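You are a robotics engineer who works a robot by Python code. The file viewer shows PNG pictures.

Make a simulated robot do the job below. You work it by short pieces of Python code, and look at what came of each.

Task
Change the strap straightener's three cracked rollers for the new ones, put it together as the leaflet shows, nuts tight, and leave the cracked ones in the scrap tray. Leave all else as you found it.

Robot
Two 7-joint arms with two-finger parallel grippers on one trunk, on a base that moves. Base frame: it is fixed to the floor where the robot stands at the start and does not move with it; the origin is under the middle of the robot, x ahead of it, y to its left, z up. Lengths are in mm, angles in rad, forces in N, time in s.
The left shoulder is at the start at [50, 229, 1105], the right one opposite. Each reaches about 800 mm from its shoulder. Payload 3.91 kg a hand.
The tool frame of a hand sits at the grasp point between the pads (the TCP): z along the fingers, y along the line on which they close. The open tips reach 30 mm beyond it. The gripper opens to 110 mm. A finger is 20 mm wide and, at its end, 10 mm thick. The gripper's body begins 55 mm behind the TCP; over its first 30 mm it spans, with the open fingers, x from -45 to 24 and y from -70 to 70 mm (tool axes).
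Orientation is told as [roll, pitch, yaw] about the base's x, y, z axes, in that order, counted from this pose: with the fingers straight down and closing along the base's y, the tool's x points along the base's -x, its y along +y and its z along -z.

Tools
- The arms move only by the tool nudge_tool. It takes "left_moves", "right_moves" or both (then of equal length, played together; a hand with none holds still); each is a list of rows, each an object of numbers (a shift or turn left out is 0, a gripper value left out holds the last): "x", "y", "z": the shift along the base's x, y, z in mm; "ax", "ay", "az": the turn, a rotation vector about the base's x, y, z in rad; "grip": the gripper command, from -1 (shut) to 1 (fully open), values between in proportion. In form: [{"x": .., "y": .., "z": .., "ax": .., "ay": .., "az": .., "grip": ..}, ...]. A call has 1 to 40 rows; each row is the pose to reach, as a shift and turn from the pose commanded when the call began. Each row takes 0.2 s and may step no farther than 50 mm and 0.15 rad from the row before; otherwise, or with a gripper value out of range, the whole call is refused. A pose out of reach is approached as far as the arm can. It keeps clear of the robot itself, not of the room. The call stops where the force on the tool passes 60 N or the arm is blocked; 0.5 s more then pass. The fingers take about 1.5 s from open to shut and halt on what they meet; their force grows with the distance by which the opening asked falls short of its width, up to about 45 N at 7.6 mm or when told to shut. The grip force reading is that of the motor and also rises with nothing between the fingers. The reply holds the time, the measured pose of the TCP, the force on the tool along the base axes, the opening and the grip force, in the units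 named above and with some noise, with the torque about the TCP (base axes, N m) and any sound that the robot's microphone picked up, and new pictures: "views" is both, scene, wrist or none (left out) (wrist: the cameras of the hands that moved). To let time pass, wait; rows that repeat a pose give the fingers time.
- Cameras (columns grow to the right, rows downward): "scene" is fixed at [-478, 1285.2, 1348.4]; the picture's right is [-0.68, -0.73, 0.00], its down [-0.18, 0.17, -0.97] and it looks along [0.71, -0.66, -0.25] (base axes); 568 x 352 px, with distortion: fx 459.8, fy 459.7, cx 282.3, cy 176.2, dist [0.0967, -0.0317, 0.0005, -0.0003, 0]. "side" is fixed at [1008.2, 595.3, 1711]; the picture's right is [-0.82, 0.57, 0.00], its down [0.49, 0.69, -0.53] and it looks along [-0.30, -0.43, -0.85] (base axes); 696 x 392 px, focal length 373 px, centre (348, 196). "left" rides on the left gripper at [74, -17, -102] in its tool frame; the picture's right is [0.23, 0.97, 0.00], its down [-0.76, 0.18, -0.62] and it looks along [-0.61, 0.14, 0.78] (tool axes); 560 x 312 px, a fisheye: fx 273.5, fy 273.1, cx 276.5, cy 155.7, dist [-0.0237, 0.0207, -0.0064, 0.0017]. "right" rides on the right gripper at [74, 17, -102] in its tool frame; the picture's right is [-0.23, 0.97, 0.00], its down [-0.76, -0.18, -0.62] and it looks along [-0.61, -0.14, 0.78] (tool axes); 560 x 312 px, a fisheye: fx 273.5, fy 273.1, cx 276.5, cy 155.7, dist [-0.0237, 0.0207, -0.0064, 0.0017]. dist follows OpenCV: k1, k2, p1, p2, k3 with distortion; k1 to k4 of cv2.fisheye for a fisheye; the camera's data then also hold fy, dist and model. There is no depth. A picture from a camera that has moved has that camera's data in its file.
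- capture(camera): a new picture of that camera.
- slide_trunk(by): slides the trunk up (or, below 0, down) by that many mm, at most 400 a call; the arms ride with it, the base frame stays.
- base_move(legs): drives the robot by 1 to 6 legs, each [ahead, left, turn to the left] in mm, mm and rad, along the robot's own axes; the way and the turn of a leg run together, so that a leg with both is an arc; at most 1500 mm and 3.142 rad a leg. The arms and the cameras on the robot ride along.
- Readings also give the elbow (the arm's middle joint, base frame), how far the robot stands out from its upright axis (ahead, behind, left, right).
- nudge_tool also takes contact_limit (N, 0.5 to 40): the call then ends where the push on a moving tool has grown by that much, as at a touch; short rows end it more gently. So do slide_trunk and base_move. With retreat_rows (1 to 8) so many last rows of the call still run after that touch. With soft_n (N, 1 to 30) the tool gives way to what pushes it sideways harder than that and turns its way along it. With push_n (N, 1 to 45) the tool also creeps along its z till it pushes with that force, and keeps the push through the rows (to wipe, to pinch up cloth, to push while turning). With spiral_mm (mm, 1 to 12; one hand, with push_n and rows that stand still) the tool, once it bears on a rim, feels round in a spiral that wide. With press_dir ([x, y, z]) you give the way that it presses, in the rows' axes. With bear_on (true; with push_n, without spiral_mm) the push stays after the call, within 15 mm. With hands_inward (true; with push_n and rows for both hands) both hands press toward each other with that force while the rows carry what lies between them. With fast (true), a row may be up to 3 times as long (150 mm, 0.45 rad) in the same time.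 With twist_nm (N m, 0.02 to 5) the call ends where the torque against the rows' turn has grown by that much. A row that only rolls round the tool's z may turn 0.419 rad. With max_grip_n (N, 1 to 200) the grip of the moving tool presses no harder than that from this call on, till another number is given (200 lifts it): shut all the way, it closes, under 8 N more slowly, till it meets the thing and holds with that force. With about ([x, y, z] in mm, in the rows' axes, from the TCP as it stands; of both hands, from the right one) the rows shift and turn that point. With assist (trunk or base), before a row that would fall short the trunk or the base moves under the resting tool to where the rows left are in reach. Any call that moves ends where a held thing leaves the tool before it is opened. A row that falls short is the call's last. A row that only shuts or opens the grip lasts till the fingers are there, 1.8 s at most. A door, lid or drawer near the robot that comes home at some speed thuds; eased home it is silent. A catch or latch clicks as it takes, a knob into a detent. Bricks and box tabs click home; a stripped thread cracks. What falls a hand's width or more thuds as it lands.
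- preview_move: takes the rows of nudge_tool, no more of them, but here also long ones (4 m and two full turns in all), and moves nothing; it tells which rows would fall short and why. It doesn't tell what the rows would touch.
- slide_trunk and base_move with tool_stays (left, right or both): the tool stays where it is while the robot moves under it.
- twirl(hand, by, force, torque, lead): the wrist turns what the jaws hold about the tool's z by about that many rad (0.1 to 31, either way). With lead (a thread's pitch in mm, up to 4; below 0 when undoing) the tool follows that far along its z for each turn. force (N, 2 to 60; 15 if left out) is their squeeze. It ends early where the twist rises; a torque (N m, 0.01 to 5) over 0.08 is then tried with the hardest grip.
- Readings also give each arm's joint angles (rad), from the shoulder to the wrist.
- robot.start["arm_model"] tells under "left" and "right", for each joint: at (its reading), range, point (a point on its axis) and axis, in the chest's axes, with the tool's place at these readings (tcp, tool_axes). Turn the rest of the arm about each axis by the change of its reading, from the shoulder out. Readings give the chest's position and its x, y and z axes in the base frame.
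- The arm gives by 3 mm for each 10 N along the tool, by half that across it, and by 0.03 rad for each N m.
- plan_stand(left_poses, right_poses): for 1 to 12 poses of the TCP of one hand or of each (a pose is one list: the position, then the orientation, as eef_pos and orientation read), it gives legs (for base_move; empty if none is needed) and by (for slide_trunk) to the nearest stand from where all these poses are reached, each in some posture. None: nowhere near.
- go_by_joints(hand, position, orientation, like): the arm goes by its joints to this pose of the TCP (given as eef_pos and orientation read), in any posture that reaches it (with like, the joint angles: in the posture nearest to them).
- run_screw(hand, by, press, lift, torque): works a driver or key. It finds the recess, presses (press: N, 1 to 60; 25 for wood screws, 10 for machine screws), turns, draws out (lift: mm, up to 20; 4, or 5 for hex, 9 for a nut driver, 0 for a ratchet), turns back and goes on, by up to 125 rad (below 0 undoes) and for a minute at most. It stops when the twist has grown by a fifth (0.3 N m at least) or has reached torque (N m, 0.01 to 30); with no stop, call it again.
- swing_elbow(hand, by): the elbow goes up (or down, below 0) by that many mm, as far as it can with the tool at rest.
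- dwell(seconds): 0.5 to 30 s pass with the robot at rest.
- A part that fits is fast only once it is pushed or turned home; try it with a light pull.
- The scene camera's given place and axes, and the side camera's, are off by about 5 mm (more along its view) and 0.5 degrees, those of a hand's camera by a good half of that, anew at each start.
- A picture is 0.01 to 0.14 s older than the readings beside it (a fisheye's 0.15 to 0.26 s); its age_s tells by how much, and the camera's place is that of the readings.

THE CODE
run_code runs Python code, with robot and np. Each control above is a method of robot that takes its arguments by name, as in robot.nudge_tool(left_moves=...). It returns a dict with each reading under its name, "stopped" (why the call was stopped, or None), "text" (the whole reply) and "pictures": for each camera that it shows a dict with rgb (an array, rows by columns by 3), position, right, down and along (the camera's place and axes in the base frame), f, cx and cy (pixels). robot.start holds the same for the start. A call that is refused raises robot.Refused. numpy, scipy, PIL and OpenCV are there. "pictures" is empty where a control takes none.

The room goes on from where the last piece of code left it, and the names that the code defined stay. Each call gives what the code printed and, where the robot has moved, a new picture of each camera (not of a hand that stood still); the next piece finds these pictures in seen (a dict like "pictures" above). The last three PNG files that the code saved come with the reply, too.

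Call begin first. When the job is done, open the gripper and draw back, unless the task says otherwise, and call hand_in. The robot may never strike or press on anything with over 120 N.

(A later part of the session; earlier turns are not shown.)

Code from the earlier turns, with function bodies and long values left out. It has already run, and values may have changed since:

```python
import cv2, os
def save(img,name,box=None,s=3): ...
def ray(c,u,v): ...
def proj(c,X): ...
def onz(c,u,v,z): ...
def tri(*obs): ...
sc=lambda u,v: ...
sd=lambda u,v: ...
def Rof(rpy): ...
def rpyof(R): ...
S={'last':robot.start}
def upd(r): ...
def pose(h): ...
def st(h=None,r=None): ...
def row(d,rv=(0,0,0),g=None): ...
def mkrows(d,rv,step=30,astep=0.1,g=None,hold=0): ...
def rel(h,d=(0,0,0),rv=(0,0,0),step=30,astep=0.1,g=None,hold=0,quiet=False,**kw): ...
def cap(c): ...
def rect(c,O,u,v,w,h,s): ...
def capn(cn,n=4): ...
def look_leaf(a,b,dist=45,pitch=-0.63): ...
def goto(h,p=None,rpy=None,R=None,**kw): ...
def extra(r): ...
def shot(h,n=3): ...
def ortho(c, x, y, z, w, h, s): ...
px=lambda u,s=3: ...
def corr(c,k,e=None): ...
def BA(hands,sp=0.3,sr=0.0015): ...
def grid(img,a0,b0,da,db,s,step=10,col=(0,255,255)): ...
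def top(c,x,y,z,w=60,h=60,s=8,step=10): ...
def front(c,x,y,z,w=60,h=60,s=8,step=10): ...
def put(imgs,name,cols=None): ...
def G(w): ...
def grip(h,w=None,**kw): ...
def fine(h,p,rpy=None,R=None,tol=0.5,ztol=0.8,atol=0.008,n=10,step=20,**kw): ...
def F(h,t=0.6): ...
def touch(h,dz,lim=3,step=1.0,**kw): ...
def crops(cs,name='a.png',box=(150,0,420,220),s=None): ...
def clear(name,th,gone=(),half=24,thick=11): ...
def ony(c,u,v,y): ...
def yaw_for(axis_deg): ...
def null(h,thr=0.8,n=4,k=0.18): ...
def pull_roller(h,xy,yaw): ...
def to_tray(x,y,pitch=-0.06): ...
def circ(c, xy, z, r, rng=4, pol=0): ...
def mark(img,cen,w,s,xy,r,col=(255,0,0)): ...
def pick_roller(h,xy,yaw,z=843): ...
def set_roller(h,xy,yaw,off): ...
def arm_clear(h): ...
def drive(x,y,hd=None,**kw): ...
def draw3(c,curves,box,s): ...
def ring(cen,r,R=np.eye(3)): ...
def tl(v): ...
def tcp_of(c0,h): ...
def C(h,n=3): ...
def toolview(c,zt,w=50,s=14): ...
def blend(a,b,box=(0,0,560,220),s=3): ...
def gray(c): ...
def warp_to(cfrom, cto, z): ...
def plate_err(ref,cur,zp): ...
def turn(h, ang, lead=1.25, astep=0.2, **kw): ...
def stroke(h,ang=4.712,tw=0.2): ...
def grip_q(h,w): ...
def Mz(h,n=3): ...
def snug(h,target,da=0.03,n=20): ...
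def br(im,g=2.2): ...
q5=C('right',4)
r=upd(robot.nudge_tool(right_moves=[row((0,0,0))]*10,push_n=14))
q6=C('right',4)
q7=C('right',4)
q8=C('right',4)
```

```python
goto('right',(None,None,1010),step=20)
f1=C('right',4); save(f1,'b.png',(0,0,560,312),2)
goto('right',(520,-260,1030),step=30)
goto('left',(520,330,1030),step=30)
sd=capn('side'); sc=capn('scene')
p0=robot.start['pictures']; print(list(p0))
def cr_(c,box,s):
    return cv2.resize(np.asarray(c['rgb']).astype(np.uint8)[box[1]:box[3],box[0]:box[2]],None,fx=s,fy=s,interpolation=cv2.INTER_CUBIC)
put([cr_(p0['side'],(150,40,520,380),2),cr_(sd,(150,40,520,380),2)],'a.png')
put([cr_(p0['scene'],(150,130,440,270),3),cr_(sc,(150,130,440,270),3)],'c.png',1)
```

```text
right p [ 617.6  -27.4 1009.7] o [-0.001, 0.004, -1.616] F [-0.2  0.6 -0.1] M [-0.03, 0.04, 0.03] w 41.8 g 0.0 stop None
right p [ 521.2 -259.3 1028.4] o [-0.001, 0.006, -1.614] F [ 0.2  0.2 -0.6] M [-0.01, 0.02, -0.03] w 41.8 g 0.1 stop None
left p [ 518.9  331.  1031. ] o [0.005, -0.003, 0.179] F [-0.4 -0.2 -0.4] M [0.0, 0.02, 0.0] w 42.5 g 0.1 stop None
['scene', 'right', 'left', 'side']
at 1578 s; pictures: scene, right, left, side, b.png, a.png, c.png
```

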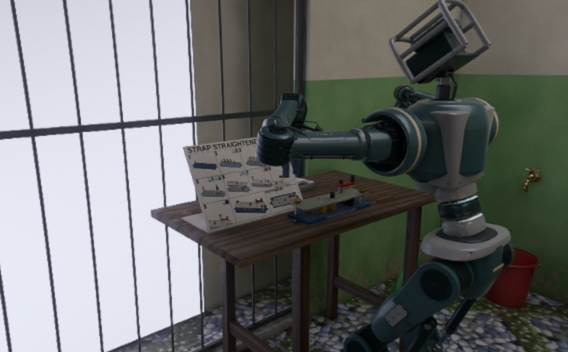

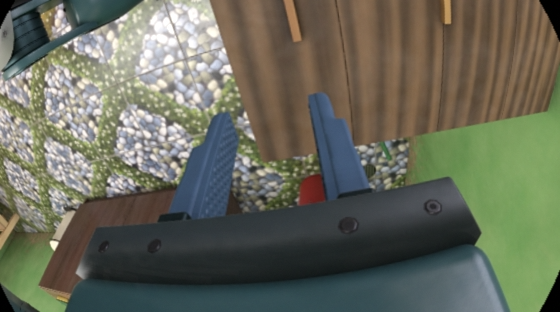

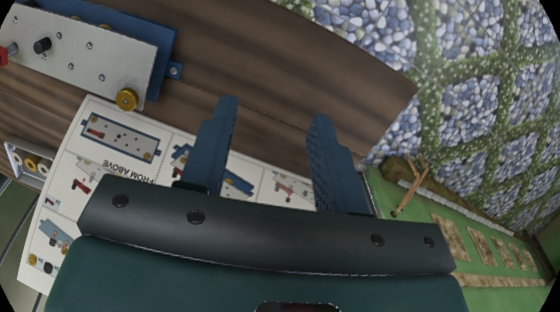

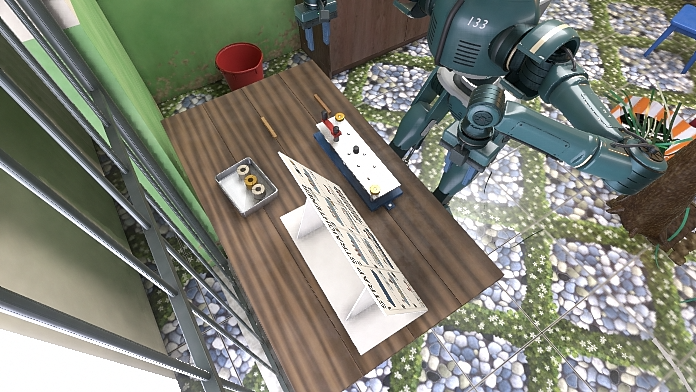

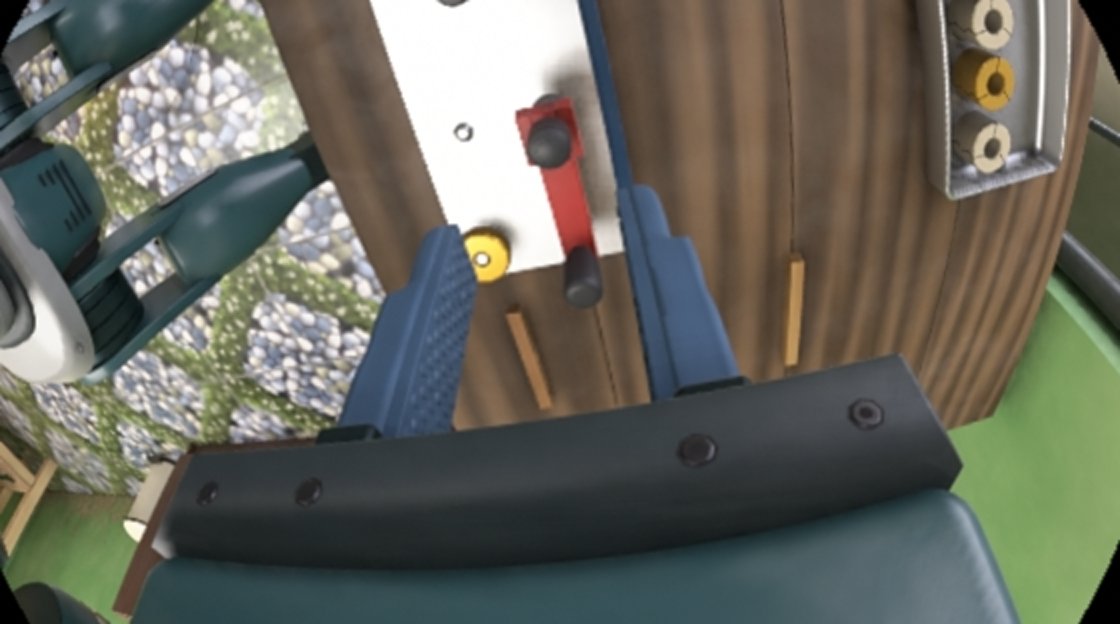

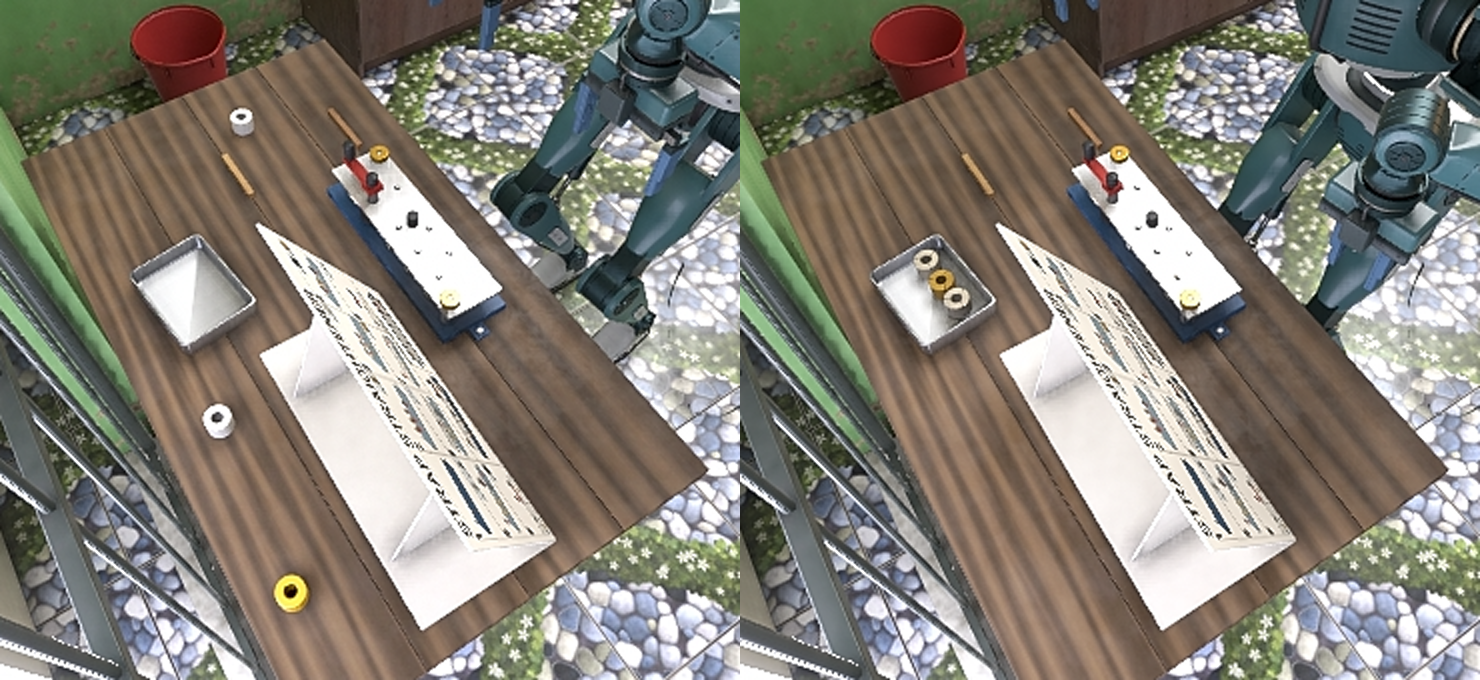

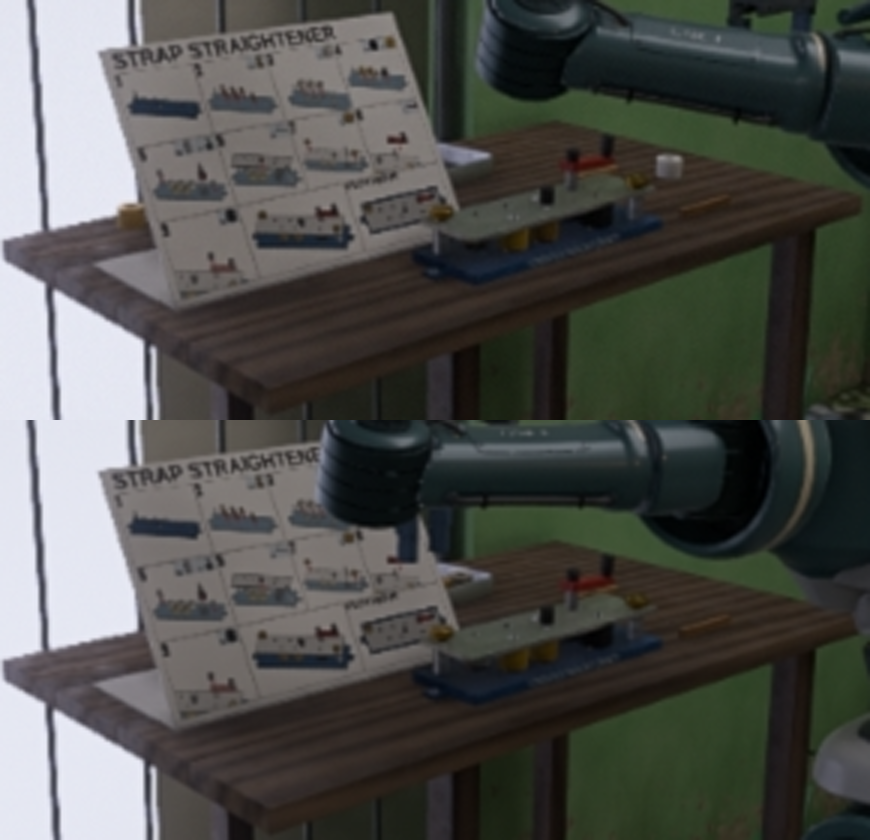

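```python
r=upd(robot.nudge_tool(left_moves=[dict(grip=1.0)]*3,right_moves=[dict(grip=1.0)]*3)); st('left'); st('right')
r=upd(robot.dwell(seconds=2)); print(extra(r))
```

```text
left p [ 517.8  328.8 1030.8] o [0.005, -0.001, 0.179] F [-0.4 -0.5  0. ] M [0.03, -0.05, -0.03] w 109.7 g 0.0 stop None
right p [ 521.6 -259.1 1028.4] o [-0.001, 0.004, -1.616] F [-0.4  0.8  0.5] M [0.05, 0.0, 0.02] w 110.1 g 0.1 stop None
stops so far: 1
at 1581 s; pictures: scene, right, left, side
```

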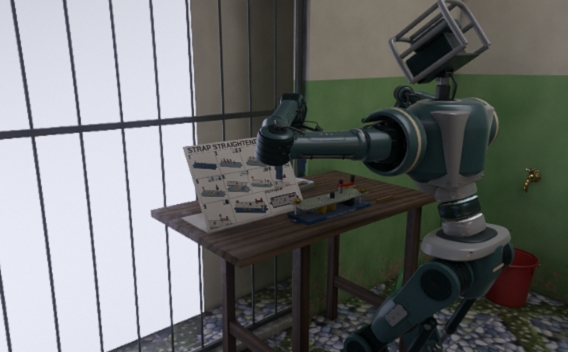

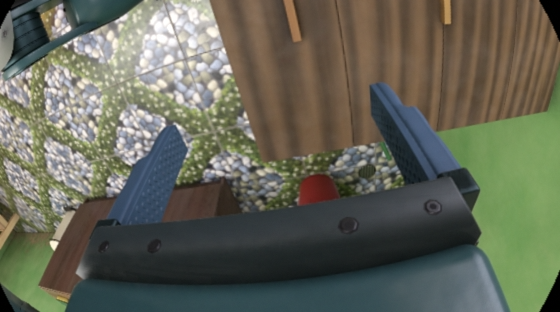

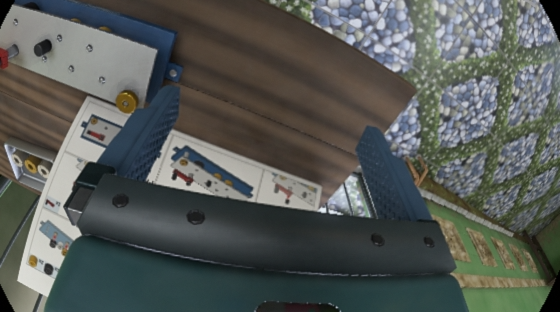

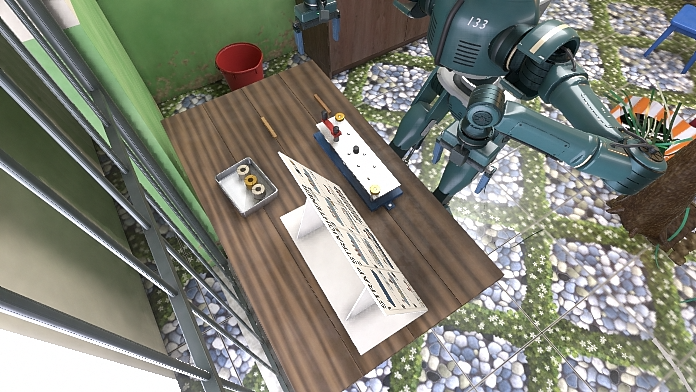

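Request:
hand_in()

```text
Handed in.
```

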